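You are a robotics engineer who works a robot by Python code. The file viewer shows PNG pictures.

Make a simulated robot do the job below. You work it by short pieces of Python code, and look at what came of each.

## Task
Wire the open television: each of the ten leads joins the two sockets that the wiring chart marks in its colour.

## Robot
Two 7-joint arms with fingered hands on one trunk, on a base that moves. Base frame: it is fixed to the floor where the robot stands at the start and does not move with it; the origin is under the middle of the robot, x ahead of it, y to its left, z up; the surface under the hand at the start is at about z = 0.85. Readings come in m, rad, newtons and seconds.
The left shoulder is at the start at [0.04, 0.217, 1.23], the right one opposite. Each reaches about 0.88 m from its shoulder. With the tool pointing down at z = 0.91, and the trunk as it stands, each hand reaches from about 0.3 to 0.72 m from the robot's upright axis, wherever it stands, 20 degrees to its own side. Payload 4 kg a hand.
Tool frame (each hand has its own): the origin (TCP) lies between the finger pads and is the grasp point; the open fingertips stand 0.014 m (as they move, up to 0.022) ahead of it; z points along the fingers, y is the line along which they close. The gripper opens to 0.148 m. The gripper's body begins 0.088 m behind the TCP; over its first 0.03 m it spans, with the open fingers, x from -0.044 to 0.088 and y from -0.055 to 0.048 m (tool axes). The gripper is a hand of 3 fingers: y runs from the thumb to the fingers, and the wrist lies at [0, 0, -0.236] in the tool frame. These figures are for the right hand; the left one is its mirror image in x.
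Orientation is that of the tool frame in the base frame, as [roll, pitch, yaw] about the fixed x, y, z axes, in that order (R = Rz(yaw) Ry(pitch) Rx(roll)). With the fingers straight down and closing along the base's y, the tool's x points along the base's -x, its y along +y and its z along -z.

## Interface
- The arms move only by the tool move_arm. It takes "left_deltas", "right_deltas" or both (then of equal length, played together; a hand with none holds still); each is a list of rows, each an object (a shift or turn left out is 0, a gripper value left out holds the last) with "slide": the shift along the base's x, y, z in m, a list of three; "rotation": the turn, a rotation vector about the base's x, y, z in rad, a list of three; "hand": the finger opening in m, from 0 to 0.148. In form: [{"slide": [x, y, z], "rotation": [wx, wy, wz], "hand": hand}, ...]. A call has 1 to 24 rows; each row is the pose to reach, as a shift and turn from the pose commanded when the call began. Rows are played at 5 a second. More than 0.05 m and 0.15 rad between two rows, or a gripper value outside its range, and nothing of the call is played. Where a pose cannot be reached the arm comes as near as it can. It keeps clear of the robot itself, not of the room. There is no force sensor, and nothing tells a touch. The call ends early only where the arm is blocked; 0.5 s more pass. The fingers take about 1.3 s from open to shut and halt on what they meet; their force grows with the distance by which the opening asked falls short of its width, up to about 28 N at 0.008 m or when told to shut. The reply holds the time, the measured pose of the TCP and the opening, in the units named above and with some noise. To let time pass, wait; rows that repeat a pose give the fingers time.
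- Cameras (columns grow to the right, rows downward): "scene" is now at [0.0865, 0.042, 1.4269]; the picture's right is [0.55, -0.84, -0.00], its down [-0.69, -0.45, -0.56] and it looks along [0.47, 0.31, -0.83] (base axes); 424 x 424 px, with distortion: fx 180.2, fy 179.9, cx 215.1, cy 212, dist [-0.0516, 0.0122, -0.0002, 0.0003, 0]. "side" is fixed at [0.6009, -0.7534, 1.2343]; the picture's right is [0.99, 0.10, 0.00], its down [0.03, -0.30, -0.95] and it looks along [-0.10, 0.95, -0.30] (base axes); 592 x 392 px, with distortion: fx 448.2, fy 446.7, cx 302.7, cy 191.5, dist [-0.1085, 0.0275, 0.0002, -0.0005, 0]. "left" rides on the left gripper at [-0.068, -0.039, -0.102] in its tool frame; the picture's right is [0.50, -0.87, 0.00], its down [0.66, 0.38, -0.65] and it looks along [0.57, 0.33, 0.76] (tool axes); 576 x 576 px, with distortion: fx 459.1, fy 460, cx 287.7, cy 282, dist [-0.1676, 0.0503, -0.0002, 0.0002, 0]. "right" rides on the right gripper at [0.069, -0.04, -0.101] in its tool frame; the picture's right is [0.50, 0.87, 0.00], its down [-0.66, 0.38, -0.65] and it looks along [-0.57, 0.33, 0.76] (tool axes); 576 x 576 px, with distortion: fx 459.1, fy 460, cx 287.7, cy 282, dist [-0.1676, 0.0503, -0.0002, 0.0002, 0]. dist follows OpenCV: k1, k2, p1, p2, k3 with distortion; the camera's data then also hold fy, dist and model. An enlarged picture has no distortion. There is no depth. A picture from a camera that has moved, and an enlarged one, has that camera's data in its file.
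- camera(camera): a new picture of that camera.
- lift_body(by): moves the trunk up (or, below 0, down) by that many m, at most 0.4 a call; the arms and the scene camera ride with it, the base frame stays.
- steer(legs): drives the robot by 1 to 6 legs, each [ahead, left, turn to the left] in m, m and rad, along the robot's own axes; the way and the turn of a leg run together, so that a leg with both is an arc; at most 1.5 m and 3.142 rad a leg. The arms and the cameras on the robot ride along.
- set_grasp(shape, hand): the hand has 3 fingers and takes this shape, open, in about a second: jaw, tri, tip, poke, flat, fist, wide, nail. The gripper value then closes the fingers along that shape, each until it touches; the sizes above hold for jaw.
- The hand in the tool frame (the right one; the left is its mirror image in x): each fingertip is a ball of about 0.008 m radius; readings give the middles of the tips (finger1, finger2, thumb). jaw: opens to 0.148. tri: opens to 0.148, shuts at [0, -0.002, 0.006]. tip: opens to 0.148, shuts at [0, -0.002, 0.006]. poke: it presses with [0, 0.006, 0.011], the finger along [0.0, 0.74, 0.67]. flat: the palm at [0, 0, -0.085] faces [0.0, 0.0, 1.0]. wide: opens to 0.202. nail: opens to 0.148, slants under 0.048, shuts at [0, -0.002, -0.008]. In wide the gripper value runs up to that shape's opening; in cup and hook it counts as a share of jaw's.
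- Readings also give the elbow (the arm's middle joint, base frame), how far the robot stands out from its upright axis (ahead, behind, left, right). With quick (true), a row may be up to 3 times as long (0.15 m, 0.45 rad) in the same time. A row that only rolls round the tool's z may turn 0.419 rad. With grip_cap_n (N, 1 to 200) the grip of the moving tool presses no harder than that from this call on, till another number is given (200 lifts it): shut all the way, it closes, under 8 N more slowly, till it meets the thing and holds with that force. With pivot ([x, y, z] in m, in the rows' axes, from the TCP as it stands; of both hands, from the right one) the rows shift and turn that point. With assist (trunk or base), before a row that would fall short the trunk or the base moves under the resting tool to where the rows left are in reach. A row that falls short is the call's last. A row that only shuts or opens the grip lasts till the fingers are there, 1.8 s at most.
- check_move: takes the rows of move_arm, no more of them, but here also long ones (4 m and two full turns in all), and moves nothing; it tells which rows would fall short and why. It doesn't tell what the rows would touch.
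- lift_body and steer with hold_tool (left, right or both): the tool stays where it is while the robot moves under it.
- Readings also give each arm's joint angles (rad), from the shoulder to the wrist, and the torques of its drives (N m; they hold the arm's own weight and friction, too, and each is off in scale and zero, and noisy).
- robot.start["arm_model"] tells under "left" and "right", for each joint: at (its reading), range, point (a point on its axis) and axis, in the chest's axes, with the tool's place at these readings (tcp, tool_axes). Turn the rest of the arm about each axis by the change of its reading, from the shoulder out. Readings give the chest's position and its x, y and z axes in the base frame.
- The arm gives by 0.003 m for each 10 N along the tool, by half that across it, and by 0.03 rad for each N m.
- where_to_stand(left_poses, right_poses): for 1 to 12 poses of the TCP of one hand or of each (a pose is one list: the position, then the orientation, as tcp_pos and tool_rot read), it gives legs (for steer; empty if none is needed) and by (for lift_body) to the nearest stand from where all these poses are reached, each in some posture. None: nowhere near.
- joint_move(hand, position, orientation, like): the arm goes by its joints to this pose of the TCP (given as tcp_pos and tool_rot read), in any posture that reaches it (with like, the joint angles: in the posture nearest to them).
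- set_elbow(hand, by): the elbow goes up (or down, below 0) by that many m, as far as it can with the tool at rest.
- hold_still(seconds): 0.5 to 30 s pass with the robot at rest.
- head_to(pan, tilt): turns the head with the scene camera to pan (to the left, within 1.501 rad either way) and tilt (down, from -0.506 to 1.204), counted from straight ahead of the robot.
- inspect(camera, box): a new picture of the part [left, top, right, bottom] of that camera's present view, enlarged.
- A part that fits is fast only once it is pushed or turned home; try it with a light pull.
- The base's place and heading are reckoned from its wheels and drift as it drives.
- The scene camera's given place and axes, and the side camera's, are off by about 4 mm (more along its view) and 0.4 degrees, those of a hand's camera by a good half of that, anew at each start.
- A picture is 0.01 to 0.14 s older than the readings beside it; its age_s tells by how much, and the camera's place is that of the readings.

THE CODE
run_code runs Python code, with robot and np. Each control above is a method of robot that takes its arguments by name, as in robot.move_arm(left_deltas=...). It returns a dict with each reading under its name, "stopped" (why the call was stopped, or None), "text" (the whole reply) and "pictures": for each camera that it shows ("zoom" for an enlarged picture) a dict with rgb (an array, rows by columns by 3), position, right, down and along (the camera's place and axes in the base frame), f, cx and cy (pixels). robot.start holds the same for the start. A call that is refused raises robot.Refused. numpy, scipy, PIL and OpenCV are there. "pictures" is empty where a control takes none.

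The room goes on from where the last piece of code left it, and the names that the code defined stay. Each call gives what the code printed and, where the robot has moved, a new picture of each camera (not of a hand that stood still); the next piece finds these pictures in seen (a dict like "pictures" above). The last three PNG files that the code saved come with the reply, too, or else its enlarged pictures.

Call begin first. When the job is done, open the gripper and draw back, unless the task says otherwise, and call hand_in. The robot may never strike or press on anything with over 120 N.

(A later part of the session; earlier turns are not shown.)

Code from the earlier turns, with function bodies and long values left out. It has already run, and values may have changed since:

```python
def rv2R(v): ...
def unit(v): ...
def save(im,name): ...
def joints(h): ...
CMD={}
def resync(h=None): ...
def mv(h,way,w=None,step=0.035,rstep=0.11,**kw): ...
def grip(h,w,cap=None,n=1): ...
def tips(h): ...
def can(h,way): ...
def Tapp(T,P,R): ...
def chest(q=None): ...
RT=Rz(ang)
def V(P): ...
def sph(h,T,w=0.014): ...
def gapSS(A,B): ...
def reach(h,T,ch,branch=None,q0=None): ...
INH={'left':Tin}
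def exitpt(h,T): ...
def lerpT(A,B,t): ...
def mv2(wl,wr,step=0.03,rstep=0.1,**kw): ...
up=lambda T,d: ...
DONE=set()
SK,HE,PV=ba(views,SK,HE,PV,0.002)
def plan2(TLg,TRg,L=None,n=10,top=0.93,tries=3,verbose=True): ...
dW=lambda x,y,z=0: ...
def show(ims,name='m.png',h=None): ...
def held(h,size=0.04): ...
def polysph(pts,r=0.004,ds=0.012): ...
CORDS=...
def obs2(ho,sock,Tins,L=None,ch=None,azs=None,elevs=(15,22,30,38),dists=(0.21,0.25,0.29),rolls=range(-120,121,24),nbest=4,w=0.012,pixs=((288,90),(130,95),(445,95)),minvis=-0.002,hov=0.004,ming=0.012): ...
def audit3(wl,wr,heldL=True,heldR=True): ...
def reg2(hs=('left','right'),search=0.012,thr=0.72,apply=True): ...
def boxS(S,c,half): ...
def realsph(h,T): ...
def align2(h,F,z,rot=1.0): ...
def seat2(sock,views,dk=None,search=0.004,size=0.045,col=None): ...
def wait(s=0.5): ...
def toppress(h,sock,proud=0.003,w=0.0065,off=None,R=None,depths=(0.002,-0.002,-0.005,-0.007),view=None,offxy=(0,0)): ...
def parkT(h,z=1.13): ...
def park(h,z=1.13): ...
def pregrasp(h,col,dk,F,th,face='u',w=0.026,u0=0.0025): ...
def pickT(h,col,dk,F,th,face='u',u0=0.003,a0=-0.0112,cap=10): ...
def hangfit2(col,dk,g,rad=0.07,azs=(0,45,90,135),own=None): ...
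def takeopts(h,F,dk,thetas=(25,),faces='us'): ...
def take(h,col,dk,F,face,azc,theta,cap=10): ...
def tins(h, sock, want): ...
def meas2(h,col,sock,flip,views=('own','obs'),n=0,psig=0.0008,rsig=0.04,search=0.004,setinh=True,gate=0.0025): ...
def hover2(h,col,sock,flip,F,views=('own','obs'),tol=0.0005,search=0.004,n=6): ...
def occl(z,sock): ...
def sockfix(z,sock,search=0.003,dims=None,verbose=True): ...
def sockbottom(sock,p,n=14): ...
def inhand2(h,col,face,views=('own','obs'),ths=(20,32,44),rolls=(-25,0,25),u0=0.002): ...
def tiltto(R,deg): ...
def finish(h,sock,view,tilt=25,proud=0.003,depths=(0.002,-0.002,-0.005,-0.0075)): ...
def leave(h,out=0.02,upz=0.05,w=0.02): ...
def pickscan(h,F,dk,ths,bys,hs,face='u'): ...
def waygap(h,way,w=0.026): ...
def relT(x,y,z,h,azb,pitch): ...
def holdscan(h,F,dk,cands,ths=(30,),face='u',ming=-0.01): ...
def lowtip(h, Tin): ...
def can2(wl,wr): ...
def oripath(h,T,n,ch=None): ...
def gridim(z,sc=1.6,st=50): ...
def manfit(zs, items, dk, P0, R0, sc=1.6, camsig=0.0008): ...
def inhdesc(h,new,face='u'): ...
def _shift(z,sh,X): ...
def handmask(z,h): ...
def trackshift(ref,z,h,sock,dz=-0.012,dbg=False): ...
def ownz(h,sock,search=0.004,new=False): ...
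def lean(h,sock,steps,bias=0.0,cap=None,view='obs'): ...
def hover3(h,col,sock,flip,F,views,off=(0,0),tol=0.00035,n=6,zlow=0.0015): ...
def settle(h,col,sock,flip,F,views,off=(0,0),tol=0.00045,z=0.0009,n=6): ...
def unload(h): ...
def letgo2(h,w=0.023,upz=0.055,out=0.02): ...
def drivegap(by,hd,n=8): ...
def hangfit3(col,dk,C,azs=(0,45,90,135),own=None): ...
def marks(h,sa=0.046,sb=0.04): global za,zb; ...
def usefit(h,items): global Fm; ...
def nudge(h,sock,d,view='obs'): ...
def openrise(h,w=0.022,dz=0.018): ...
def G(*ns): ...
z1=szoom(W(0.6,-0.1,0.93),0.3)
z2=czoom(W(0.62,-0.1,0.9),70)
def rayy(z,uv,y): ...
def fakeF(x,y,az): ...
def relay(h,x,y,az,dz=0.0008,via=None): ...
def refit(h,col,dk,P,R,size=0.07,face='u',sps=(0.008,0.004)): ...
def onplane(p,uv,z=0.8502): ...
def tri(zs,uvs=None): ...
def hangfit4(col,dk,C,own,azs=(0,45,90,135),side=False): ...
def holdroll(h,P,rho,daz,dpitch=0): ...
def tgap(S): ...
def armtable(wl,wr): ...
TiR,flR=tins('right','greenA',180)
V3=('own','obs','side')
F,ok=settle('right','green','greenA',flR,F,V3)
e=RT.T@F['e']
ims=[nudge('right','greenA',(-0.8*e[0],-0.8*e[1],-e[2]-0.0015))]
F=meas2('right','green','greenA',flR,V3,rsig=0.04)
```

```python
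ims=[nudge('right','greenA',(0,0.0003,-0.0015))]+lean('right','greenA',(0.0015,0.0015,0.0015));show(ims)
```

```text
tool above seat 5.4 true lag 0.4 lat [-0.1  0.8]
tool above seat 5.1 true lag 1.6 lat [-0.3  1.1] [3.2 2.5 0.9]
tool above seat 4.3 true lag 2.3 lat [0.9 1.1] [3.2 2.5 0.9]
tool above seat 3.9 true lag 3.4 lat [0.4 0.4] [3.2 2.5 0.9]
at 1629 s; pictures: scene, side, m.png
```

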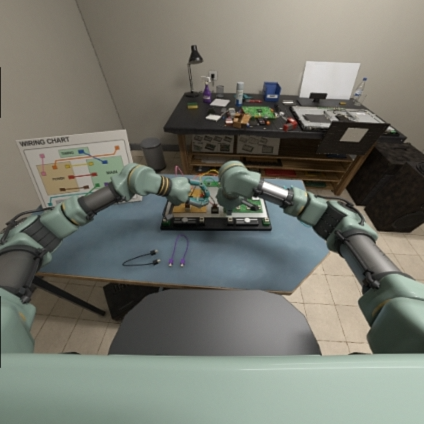

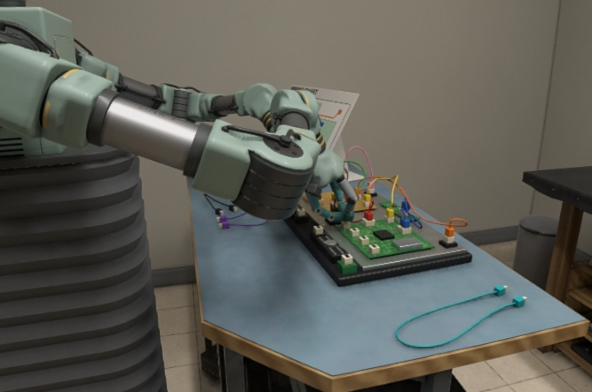

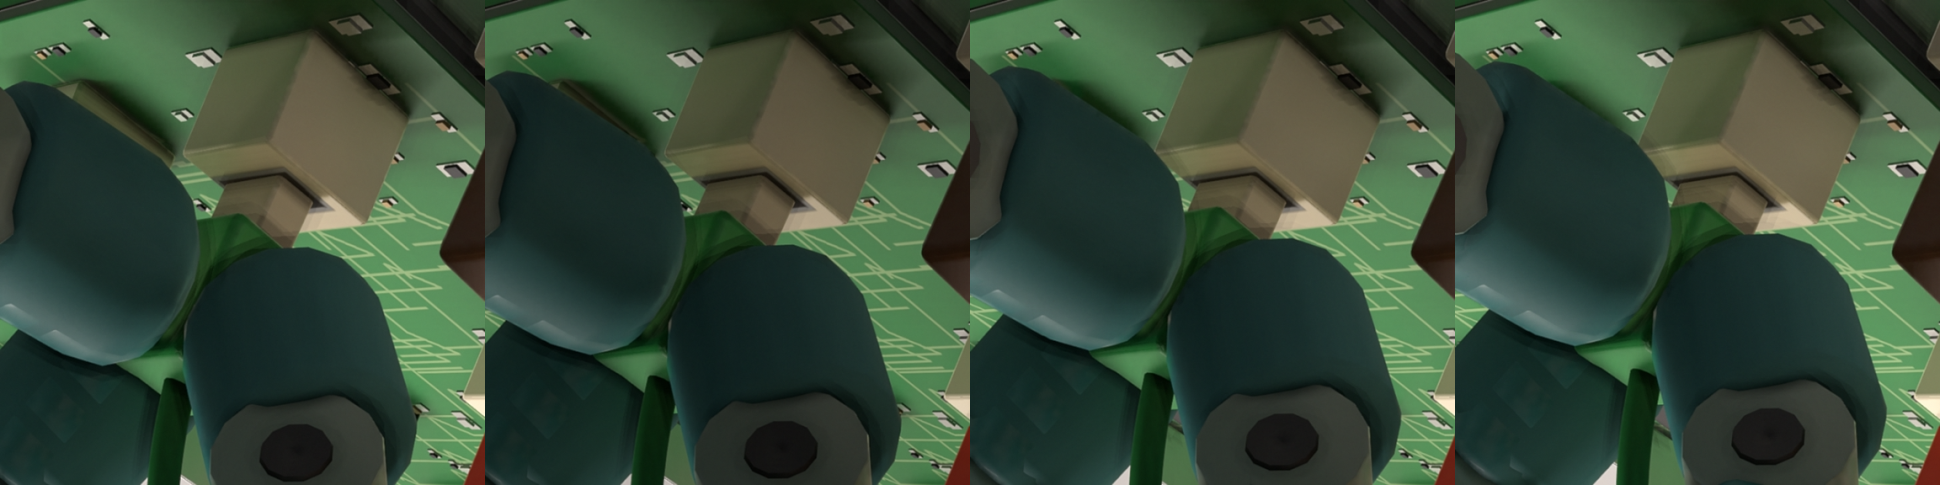

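```python
ims=lean('right','greenA',(0.0015,0.0015,0.0012));show(ims)
```

```text
tool above seat 2.5 true lag 3.5 lat [ 1.3 -0.4] [4.4 0.9 0.9]
tool above seat 0.2 true lag 2.7 lat [1.8 0.3] [4.4 0.9 0.9]
tool above seat -1.0 true lag 2.7 lat [ 0.6 -0.2] [4.4 0.9 0.9]
at 1632 s; pictures: scene, right, side, m.png
```

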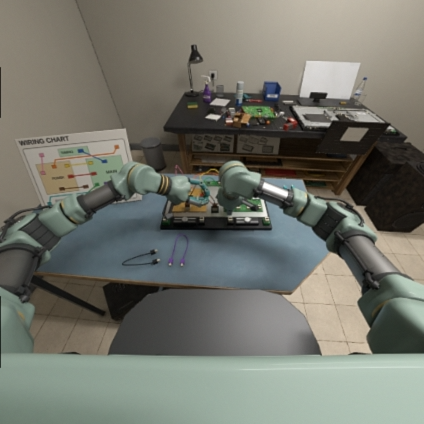

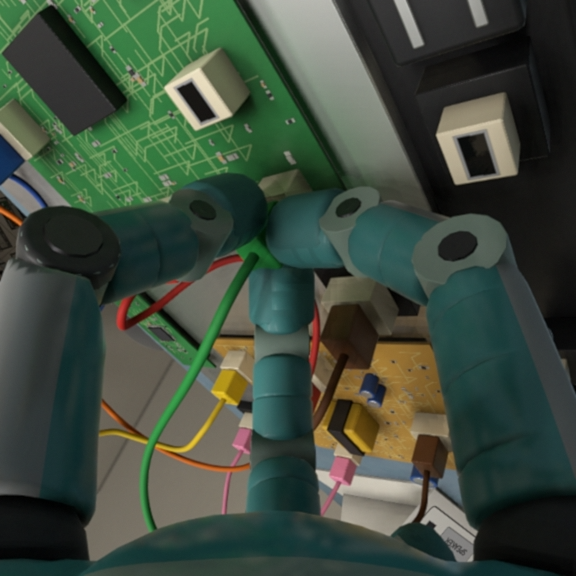

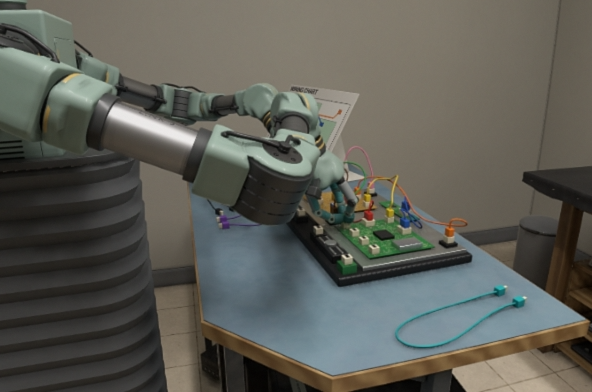

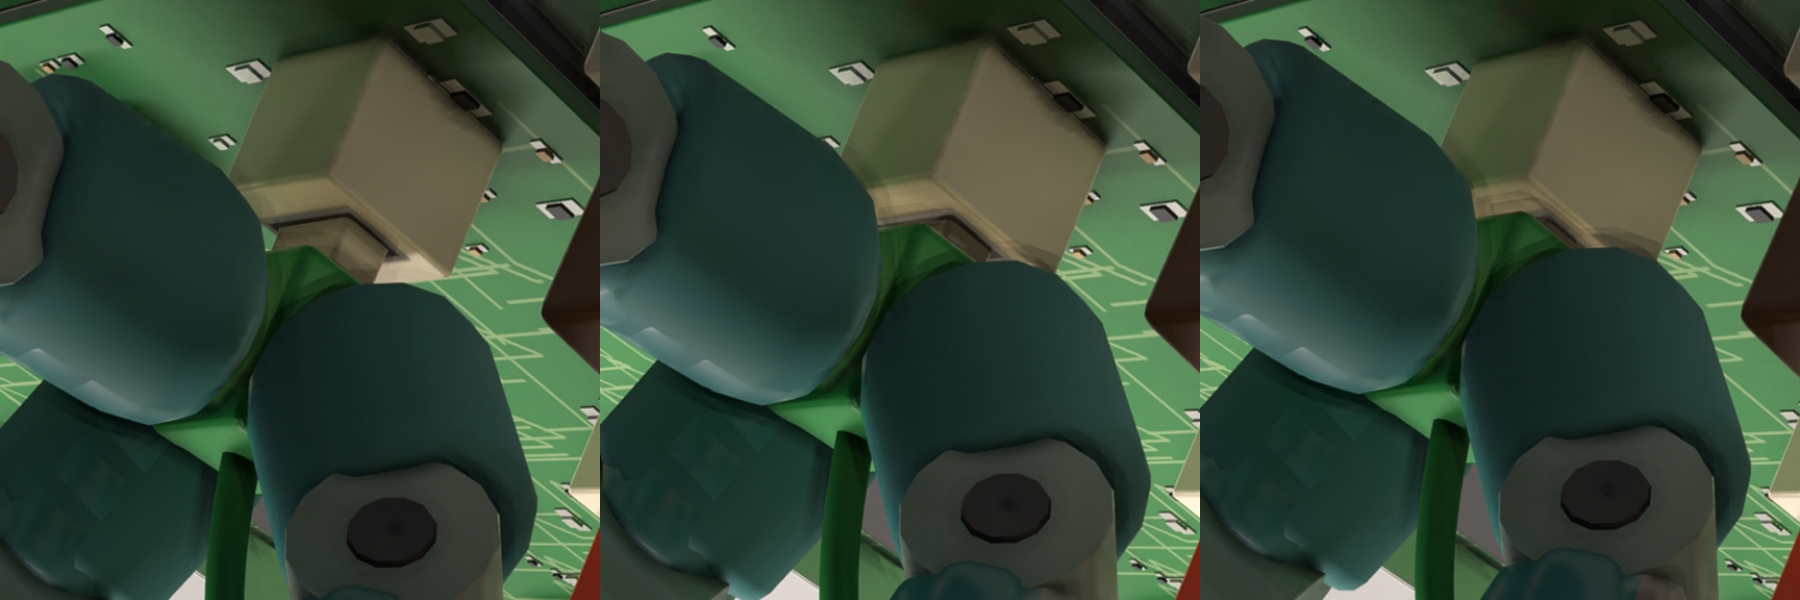

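```python
ims=lean('right','greenA',(0.0015,0.0015))
openrise('right',dz=0.02)
S=seat2('greenA',['left','side']);show(ims+S['ims'])
```

```text
tool above seat -2.2 true lag 3.0 lat [ 1.3 -0. ] [4.4 0.9 0.9]
tool above seat -2.6 true lag 4.1 lat [1.1 0.1] [ 2.8  1.3 -0.5]
left over lag [0.9 0.3 1.1]
seat greenA [0.1 0.2 0.6] tilt [-1.8  0.3 -0.4] inl 97/160 [[-0.4, -0.1], [-0.4, 1.1]]
at 1639 s; pictures: scene, right, side, m.png
```

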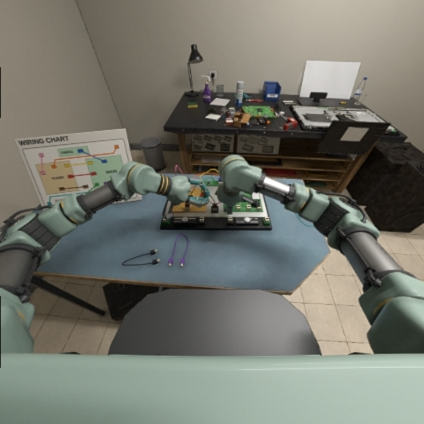

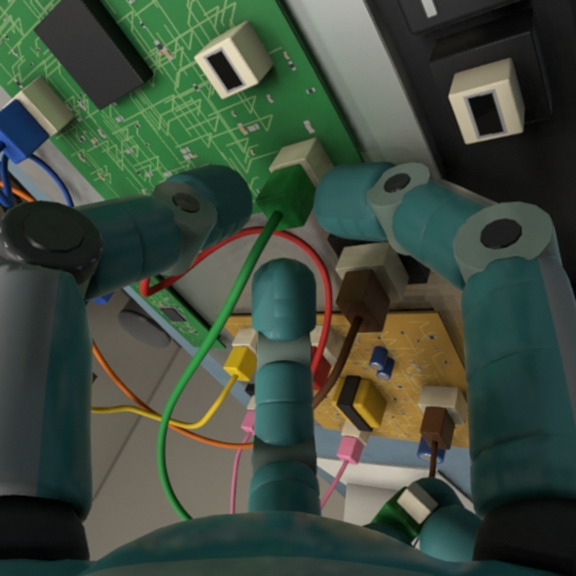

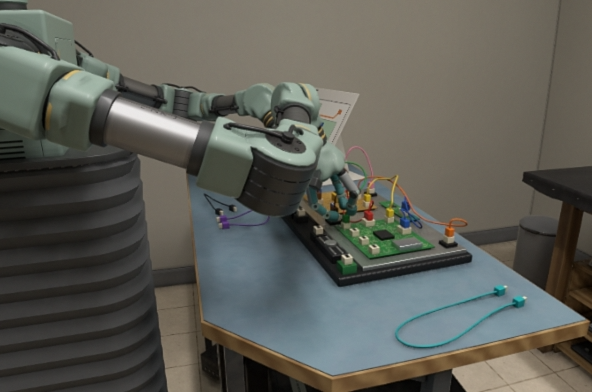

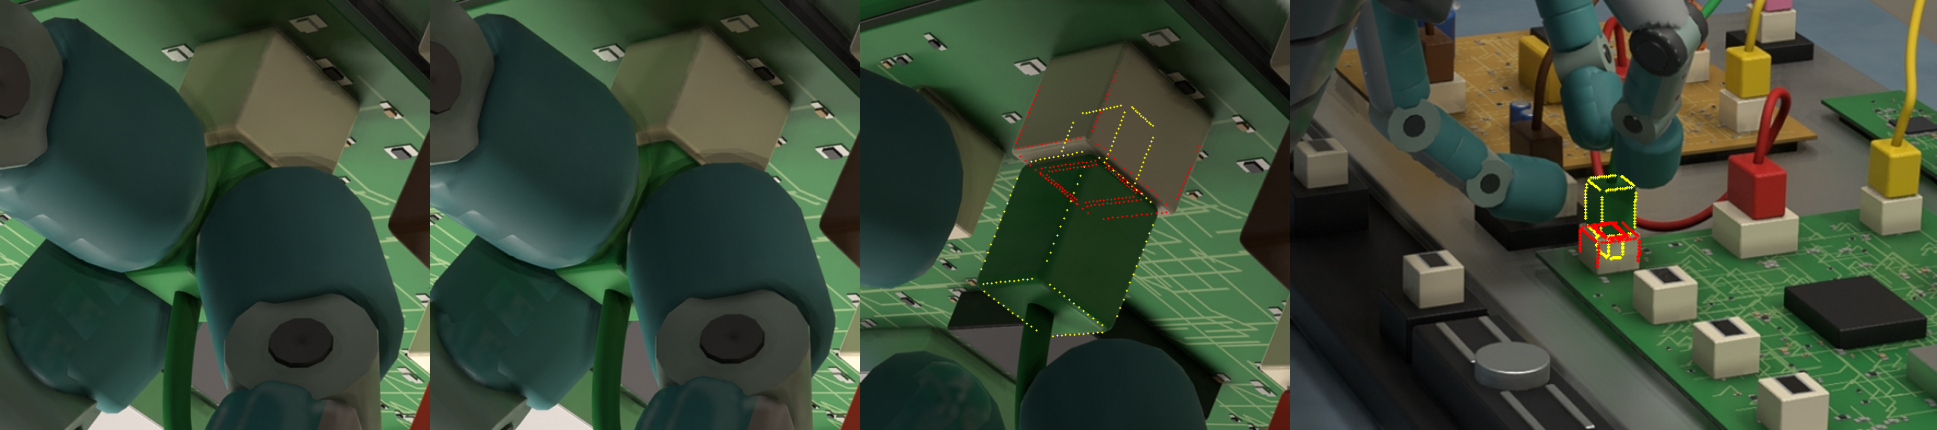

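```python
P0,R0=CMD['right'];mv('right',[(P0+dW(-0.004,-0.002,0.012),R0),(P0+dW(-0.025,-0.02,0.035),R0),(P0+dW(-0.05,-0.05,0.05),R0)],step=0.01,verbose=False);wait(0.6)
S=seat2('greenA',['left','side','right'],size=0.035);DONE.add('greenA')
show(S['raw']);marks('left')
```

```text
seat greenA [0.4 0.2 2.4] tilt [-1.1  0.2  1.9] inl 133/224 [[-0.9, -2.8], [-0.4, 0.7], [1.3, -1.8]]
[ -7.1   4.8   1.2  11.3   7.2   4.7  -0.6 -14.7   4.8] 0.0164
at 1642 s; pictures: scene, right, side, m.png, a.png, b.png
```

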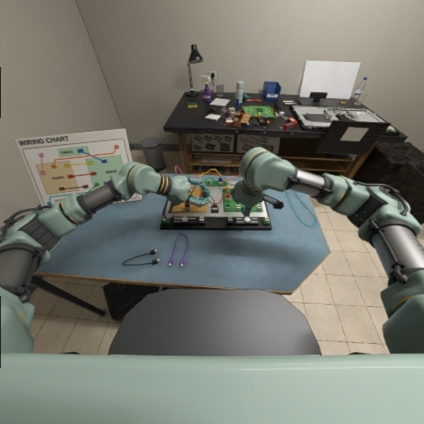

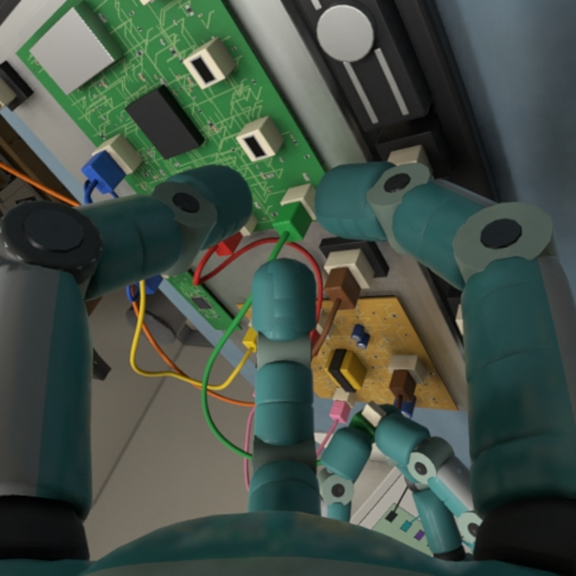

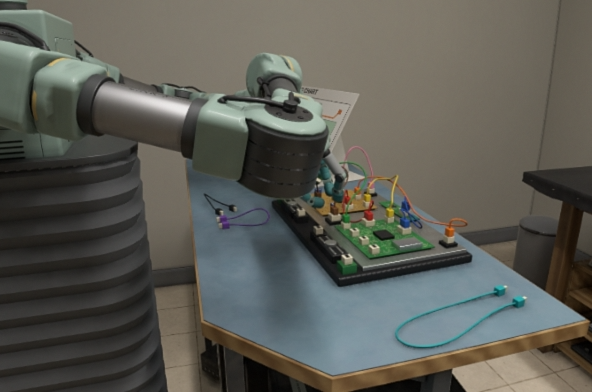

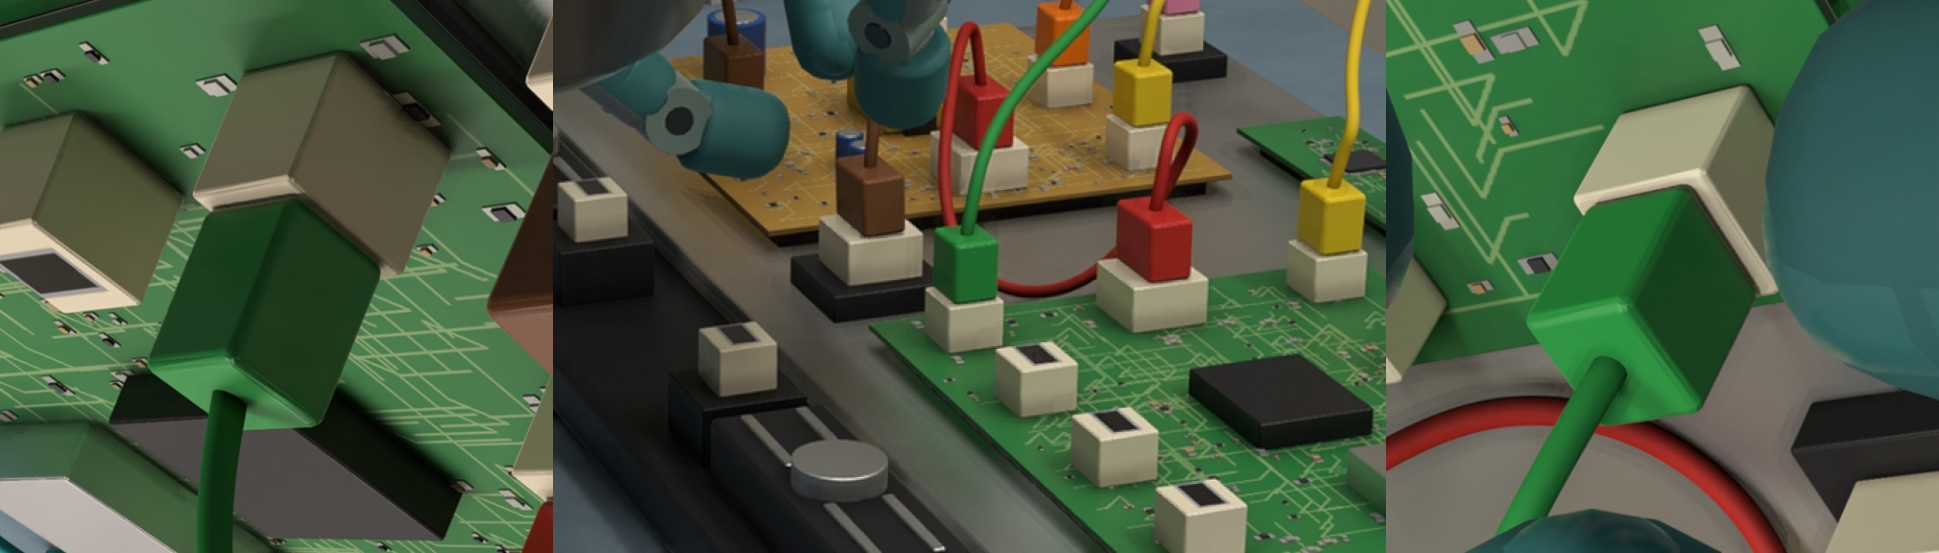

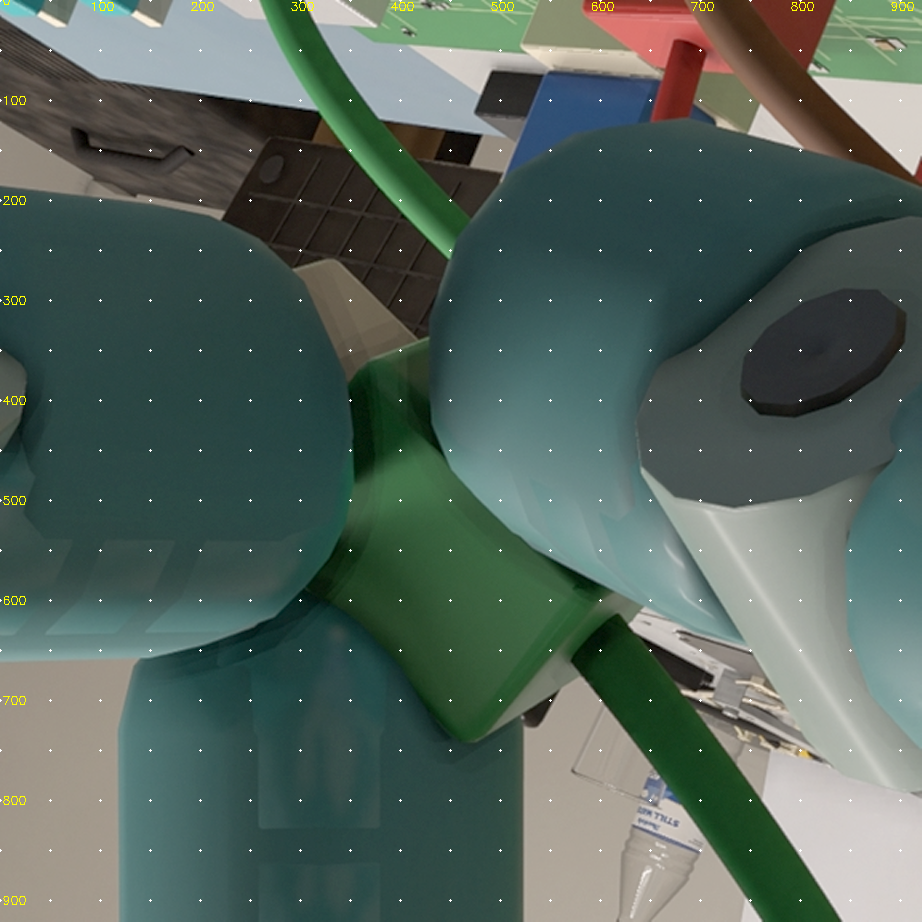

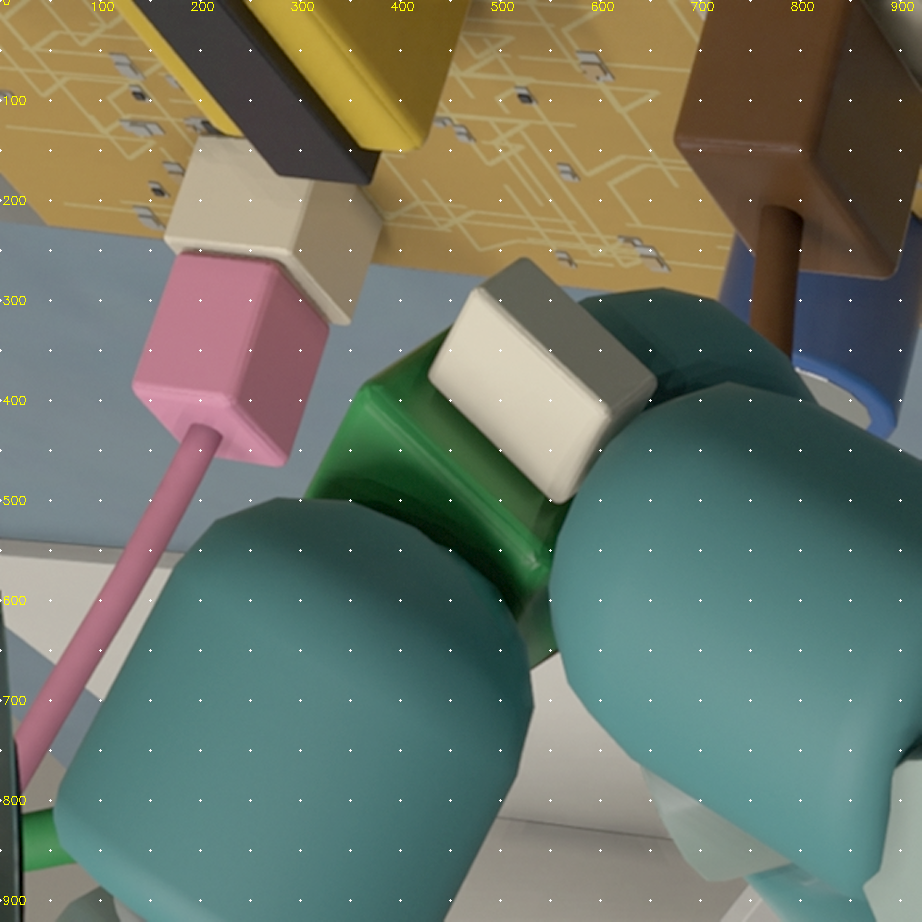

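```python
F=inhand2('left','green','u',views=('own','obs'),ths=(35,45,55),rolls=(-20,0,20))
show(F['ims']);print(lowtip('left',F['new']).tolist())
```

```text
[103, 99, 94, 88, 86, 83] vs nominal30: dP(a,u,s) [ 0.4 -1.5 -0.8] dR [ 1.9 -3.1 25.5] theta 56
[[1.0, 16.5, -0.8], [-9.8, 5.1, -11.2], [-8.8, 5.2, 13.7]]
at 1642 s; pictures: m.png
```

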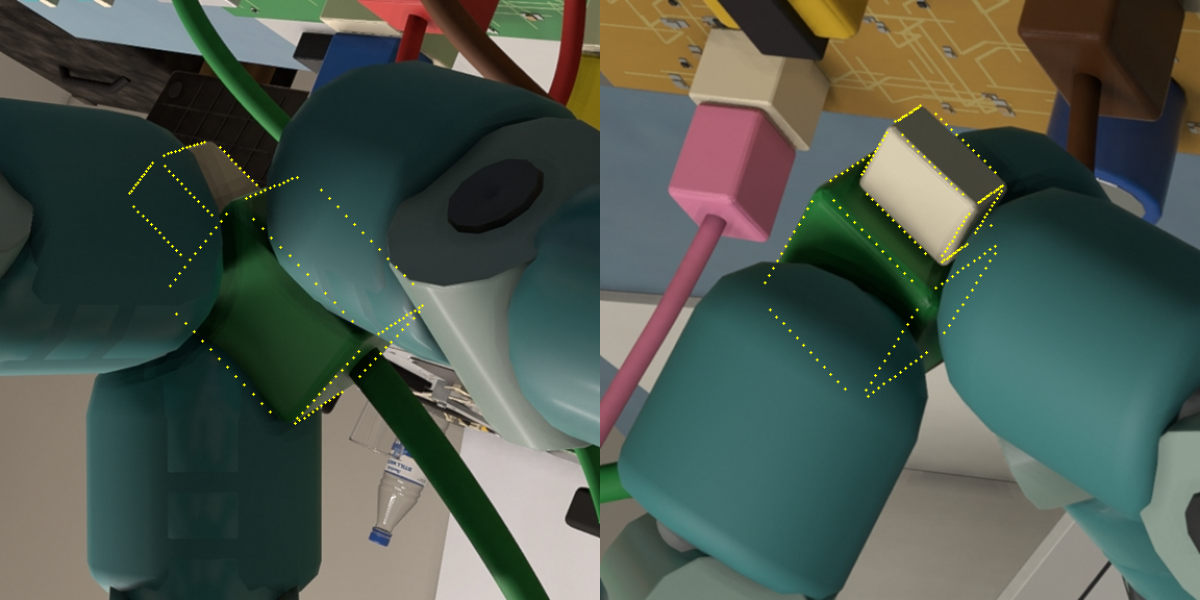

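```python
INH['left']=F['new']
print('dome',V(tri([z1,z2],[(158,209),(112,254)])),'plate',V(tri([z1,z2],[(176,224),(143,258)])))
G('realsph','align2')
def pinchpt(h,T):
    t=tips(h);return T[0]+T[1]@((t[1]+t[2])/2)
def tilth(h,T,deg):
    # turn the hand toward upright about the pinch axis
    c=pinchpt(h,T);ax=unit(np.cross(T[1][:,2],[0,0,-1]));Rr=rv2R(ax*np.radians(deg));return c+Rr@(T[0]-c),Rr@T[1]
TiL,flL=tins('left','greenB',90)
for d in(0,10,15,20):
    T=up(tilth('left',TiL,d),0.0055);S_=sph('left',T,0.012);i=np.argsort(S_[0][:,2]-S_[1])[:4]
    print(d,[(V(S_[0][k]).round(3).tolist(),round(float(S_[0][k][2]-S_[1][k]),4)) for k in i],reach('left',T,chest())[0])
```

```text
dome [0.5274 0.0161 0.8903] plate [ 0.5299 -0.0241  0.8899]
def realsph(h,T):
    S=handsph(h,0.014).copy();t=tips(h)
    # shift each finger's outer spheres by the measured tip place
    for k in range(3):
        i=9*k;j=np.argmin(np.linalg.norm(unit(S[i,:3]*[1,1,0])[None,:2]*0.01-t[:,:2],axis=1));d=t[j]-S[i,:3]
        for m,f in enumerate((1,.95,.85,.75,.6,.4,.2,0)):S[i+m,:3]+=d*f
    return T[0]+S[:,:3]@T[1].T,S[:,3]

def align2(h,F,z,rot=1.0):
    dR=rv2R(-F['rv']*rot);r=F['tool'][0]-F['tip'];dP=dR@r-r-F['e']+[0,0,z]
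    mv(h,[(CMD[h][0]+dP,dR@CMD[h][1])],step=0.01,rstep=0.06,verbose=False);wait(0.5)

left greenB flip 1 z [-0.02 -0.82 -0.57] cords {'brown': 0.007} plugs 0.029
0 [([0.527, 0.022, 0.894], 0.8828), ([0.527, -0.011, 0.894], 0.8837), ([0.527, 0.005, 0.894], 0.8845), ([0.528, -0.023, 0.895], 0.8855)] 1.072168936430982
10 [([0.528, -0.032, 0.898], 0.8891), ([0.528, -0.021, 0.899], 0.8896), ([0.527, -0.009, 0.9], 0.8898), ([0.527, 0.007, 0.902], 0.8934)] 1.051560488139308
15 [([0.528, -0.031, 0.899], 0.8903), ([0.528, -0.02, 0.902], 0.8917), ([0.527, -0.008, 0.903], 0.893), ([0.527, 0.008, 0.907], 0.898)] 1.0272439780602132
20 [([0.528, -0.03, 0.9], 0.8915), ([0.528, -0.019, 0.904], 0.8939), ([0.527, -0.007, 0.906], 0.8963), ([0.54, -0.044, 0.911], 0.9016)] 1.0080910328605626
at 1642 s; pictures: none, as the robot has not moved
```

```python
CORDS['green']=polysph([[.591,-.153,.913],[.59,-.15,.95],[.578,-.135,.985],[.555,-.105,1.0],[.535,-.075,.97],[.528,-.06,.93]],0.004)
TL15=tilth('left',TiL,15)
grip('right',0.012,cap=10)
Cg=CORDS.pop('green')
O=obs2('right','greenB',TL15,azs=range(200,256,8),elevs=(18,24,30),dists=(0.21,0.24,0.27),nbest=6)
CORDS['green']=Cg
print([round(float(gapSS(sph('right',T,0.012),Cg)),3) for T in O],joints('right').round(2))
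```

```text
1877 candidates
sc -0.69 az 216 el 24 D 0.21 roll -120 vis 9.5 gap 0.052 cord 0.137 need 0.000 (288, 90) [ 0.431 -0.072  0.912] [ 1.2  0.2 -2.2  2.2  0.5 -2.3 -0.4]
sc -0.65 az 216 el 24 D 0.21 roll -96 vis 9.5 gap 0.040 cord 0.137 need 0.000 (288, 90) [ 0.434 -0.063  0.929] [ 1.1  0.2 -2.   2.2  0.6 -2.3 -0.2]
sc -0.63 az 208 el 24 D 0.21 roll 24 vis 8.6 gap 0.037 cord 0.101 need 0.000 (288, 90) [ 0.48  -0.097  0.971] [ 0.8  0.4 -1.1  2.3  1.  -1.7  0.8]
sc -0.59 az 208 el 24 D 0.21 roll 48 vis 8.6 gap 0.047 cord 0.092 need 0.000 (288, 90) [ 0.483 -0.113  0.961] [ 0.7  0.5 -0.9  2.2  1.  -1.5  0.8]
sc -0.57 az 200 el 24 D 0.21 roll 24 vis 7.7 gap 0.032 cord 0.106 need 0.000 (288, 90) [ 0.474 -0.09   0.971] [ 0.9  0.4 -1.2  2.3  1.  -1.9  1. ]
sc -0.56 az 208 el 24 D 0.21 roll 72 vis 8.6 gap 0.058 cord 0.089 need 0.000 (288, 90) [ 0.482 -0.124  0.946] [ 0.5  0.5 -0.7  2.2  0.9 -1.2  1. ]
[0.077, 0.072, 0.035, 0.043, 0.039, 0.053] [ 1.28  0.5  -1.28  1.99  1.69 -2.13 -0.01]
at 1643 s; pictures: scene, right, side
```

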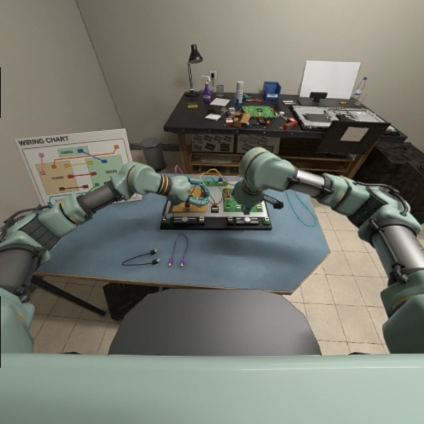

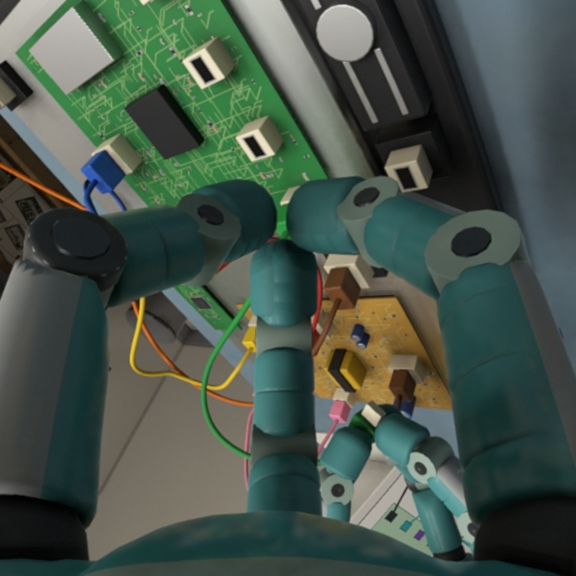

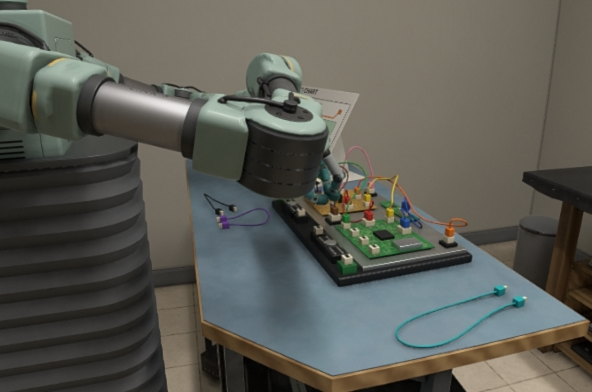

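```python
TO=O[3];T0=CMD['left'];T1=up(TL15,0.06)
way=[(T0[0]+(T1[0]-T0[0])*t+np.array([0,0,0.02])*np.sin(np.pi*t),lerpT(T0,T1,t)[1]) for t in(0.25,0.5,0.75,1)]
ok=can('left',way);print(ok);waygap('left',way,0.012)
print([round(float(gapSS(sph('left',T,0.012),CORDS['brown'])),3) for T in way],[round(float(np.linalg.norm(exitpt('left',T)-SK['greenA']-[0,0,0.04])),3) for T in way])
if ok[0]:
    mv('left',way,step=0.02,rstep=0.08,verbose=False);wait(1.0);print(joints('left').round(2));save(held('left'),'a.png')
```

```text
(True, 'every row is in reach')
chart 0.189 table 0.112 other 0.081 [ 1.3   0.65 -1.36  1.54 -1.63  1.29 -0.09]
[0.019, 0.023, 0.025, 0.029] [0.136, 0.139, 0.138, 0.136]
[ 1.3   0.65 -1.35  1.58 -1.66  1.29 -0.05]
at 1650 s; pictures: scene, left, side, a.png
```

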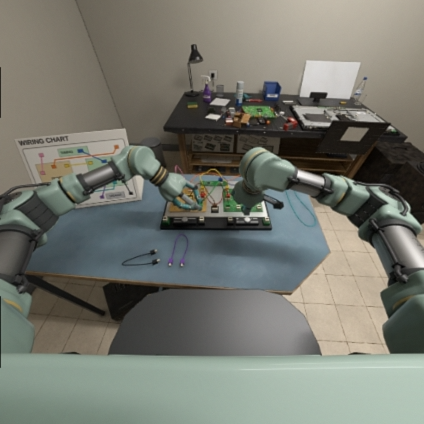

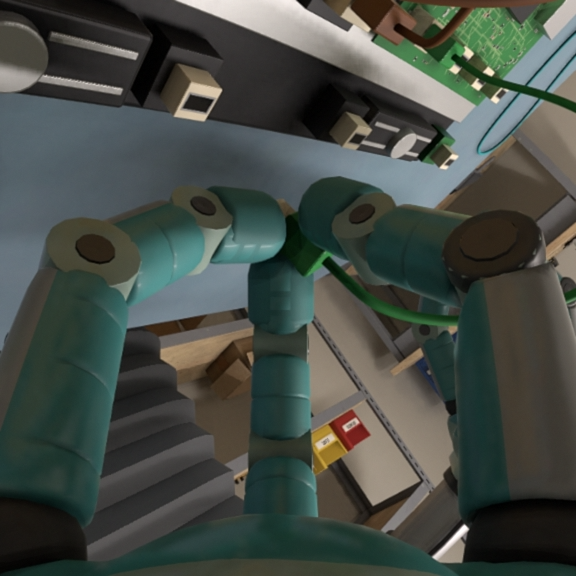

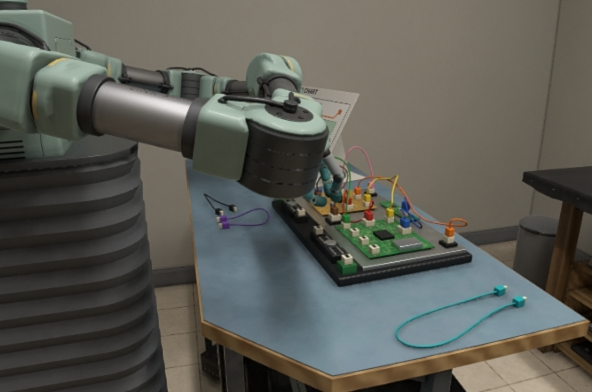

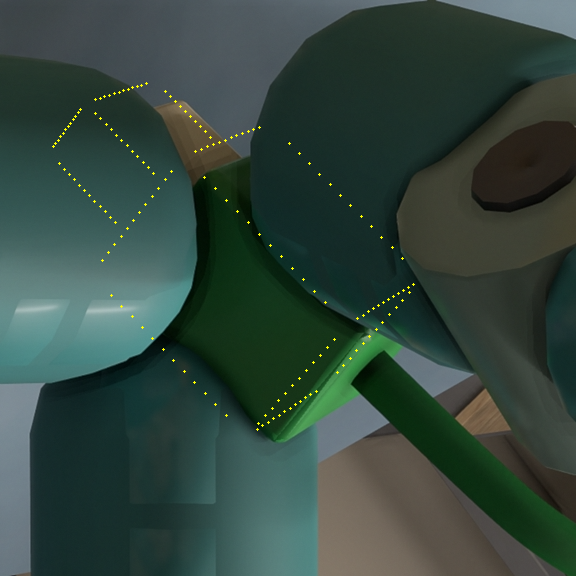

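```python
pl=plan2(up(TL15,0.035),TO)
if pl:
    g=audit3(*pl,heldR=False);print(armtable(*pl))
    if g>0.015:
        mv2(*pl,step=0.02,rstep=0.08,verbose=False);wait(1.0);reg2()
        F=inhand2('left','green','u',views=('own','obs'),ths=(40,48,56),rolls=(-12,0,12));show(F['ims']);print(lowtip('left',F['new']).tolist())
```

```text
plan2 cost 0.11 hh 0.053 cord 0.248 tv 0.015 True
full gap 0.045 (start 0.095) min|j6| 1.27 cords -0.002 chart 0.186 [ 1.3  0.6 -1.4  1.5 -1.7  1.3 -0.1] [ 0.7  0.5 -0.9  2.3  1.  -1.5  0.8]
{'left': np.float64(0.1201), 'right': np.float64(0.03813910832875153)}
reg2 ['l:blackB', 'l:purpleB', 'l:blackA', 'l:tealA', 'l:greenB', 'r:greenB'] shift [0.1 0.1] yaw -0.27 res 7.1
[93, 93, 93, 92, 92, 90] vs nominal30: dP(a,u,s) [ 1.  -1.2  0. ] dR [-1.2 -1.7 28.5] theta 59
[[1.3, 16.1, -0.4], [-9.7, 5.7, -11.7], [-9.6, 4.6, 13.2]]
at 1655 s; pictures: scene, right, left, side, m.png
```

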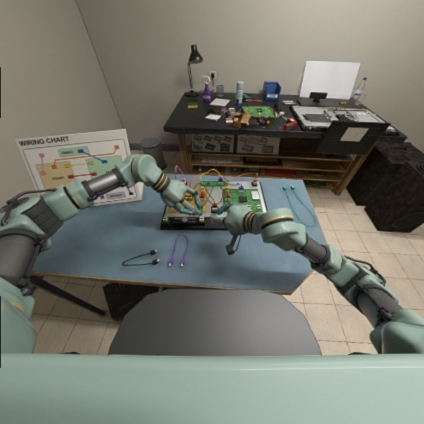

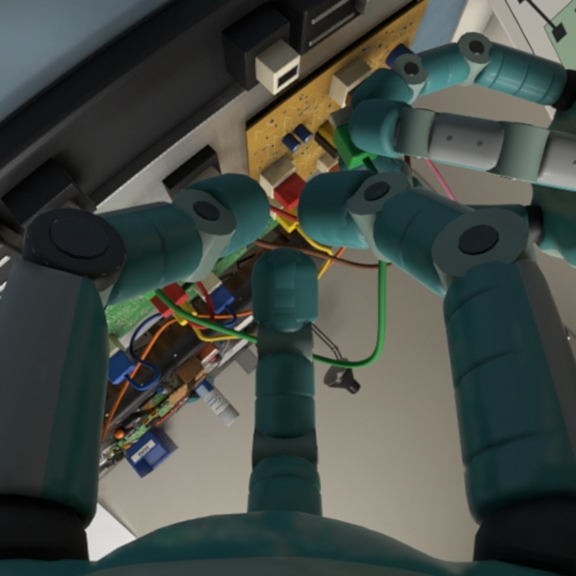

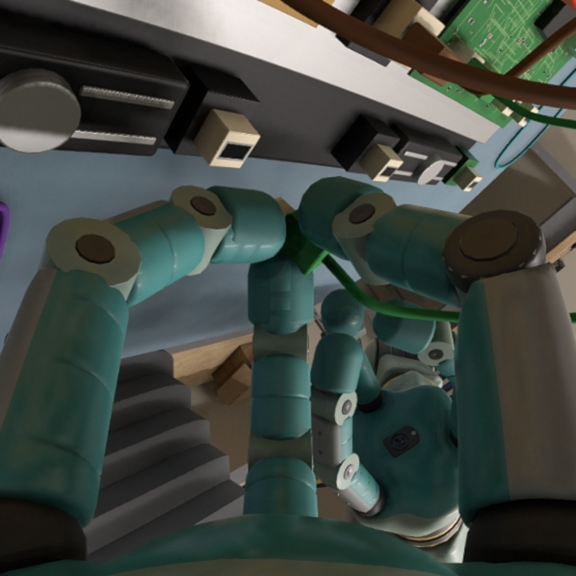

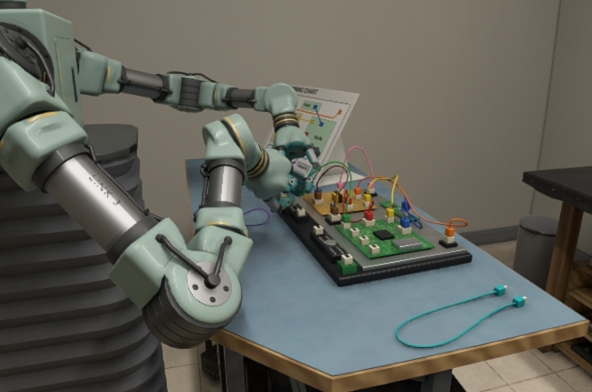

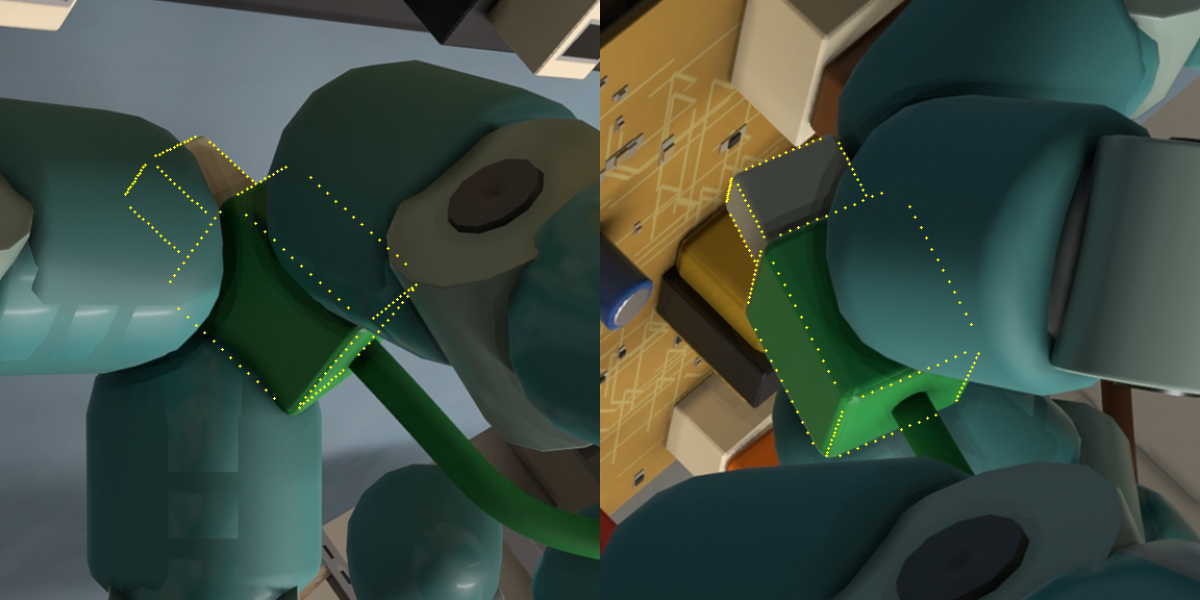

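```python
INH['left']=F['new'];TiL,flL=tins('left','greenB',90)
def tiltip(h,T,deg):
    P,R=Tapp(T,*INH[h]);c=P+0.008*R[:,0];ax=unit(np.cross(T[1][:,2],[0,0,-1]));Rr=rv2R(ax*np.radians(deg));return c+Rr@(T[0]-c),Rr@T[1]
TL=tiltip('left',TiL,17);V2=('own','obs')
print([round(float(np.min(S_[0][:,2]-S_[1])),4) for S_ in[realsph('left',up(TL,0.0055))]])
mv('left',[up(TL,0.024),up(TL,0.018)],step=0.006,rstep=0.04,verbose=False);wait(0.8)
F=meas2('left','green','greenB',flL,V2,new=True,gate=0.004,psig=0.001,rsig=0.02);show(F['ims'])
```

```text
left greenB flip 1 z [-0.04 -0.85 -0.52] cords {'brown': 0.007, 'green': 0.017} plugs 0.030
[0.8963]
tip-slot [ 0.9 -2.7 12. ] rot [16.6  0.1  0.1] inl 82/92 cam [[0.2, -0.2], [0.1, 0.6]] vs hand [ 0.  -0.4  0. ] [-0.2  0.7  0.3]
at 1657 s; pictures: scene, left, side, m.png
```

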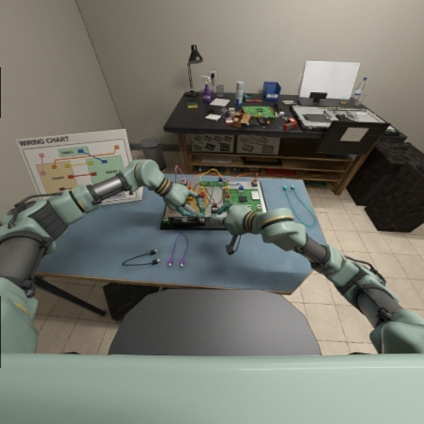

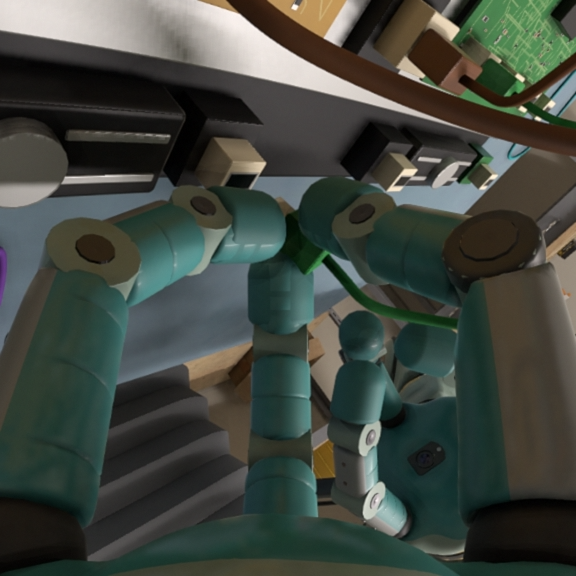

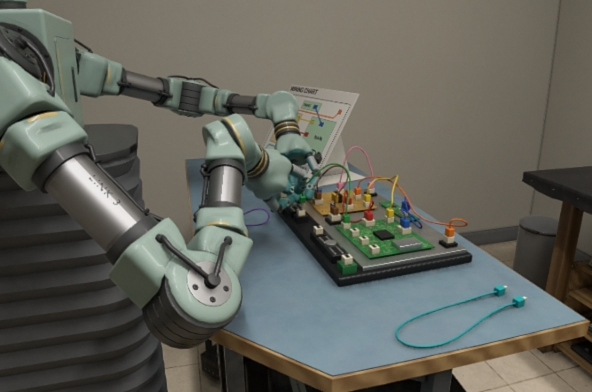

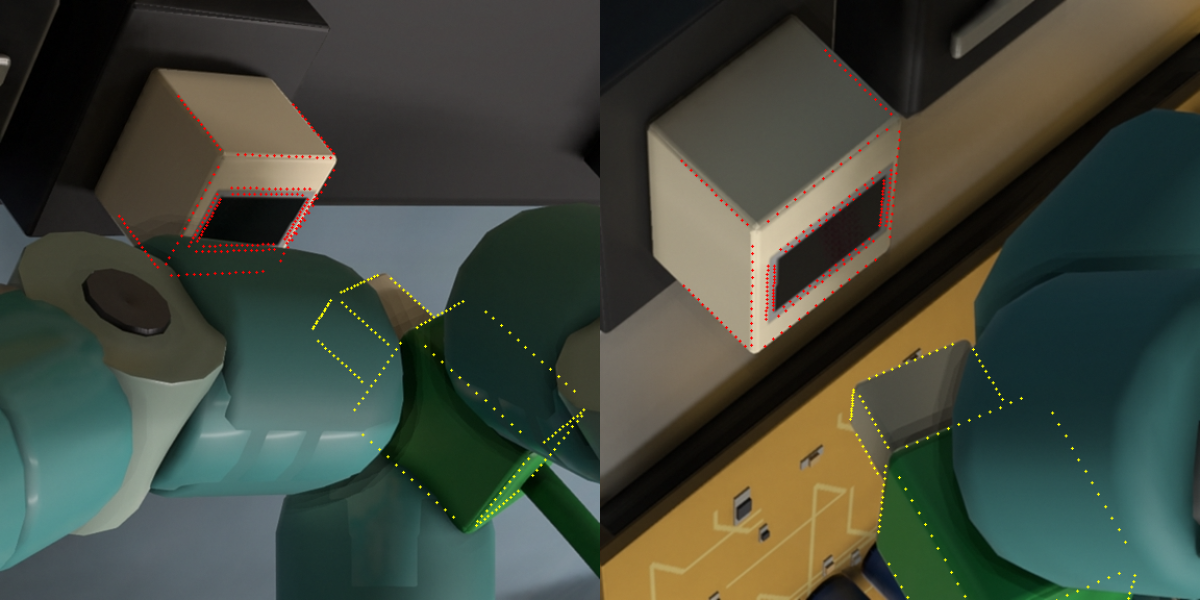

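```python
def servoT(h,col,sock,fl,F,views,zs,gain=0.9,off=(0,0),rsig=0.02):
    for z in zs:
        G_=dict(F);G_['e']=(F['e']-dW(*off))*[gain,gain,1];align2(h,G_,z,rot=0);F=meas2(h,col,sock,fl,views,rsig=rsig)
    return F
F=servoT('left','green','greenB',flL,F,V2,(0.006,0.003,0.0022));show(F['ims'])
```

```text
track n 12 [-0. -1.] edge fix [ 0.  -0.2] sc 23/32 tip-slot [-0.1 -0.4  6.6] rot [16.4  0.6  0.1] inl 93/111 cam [[-0.0, -1.1], [0.1, 0.7]] vs hand [-0.1 -0.  -0.1] [-0.3  0.5  0.1]
   track failed 5
tip-slot [ 0.2 -0.3  2.9] rot [15.8  0.9 -0.1] inl 86/118 cam [[-0.1, 0.7], [0.1, 0.6]] vs hand [0.5 0.9 0.6] [-0.5  0.3 -0.2]
   track n 31 [-0.6 -0.2] edge fix [ 0.1 -0.1] sc 18/19 tip-slot [-0.4  0.3  1.5] rot [16.1  0.4  0.1] inl 94/107 cam [[-0.5, -0.2], [0.1, 0.7]] vs hand [0.2 0.5 0.2] [ 0.2 -0.5  0.1]
at 1660 s; pictures: scene, left, side, m.png
```

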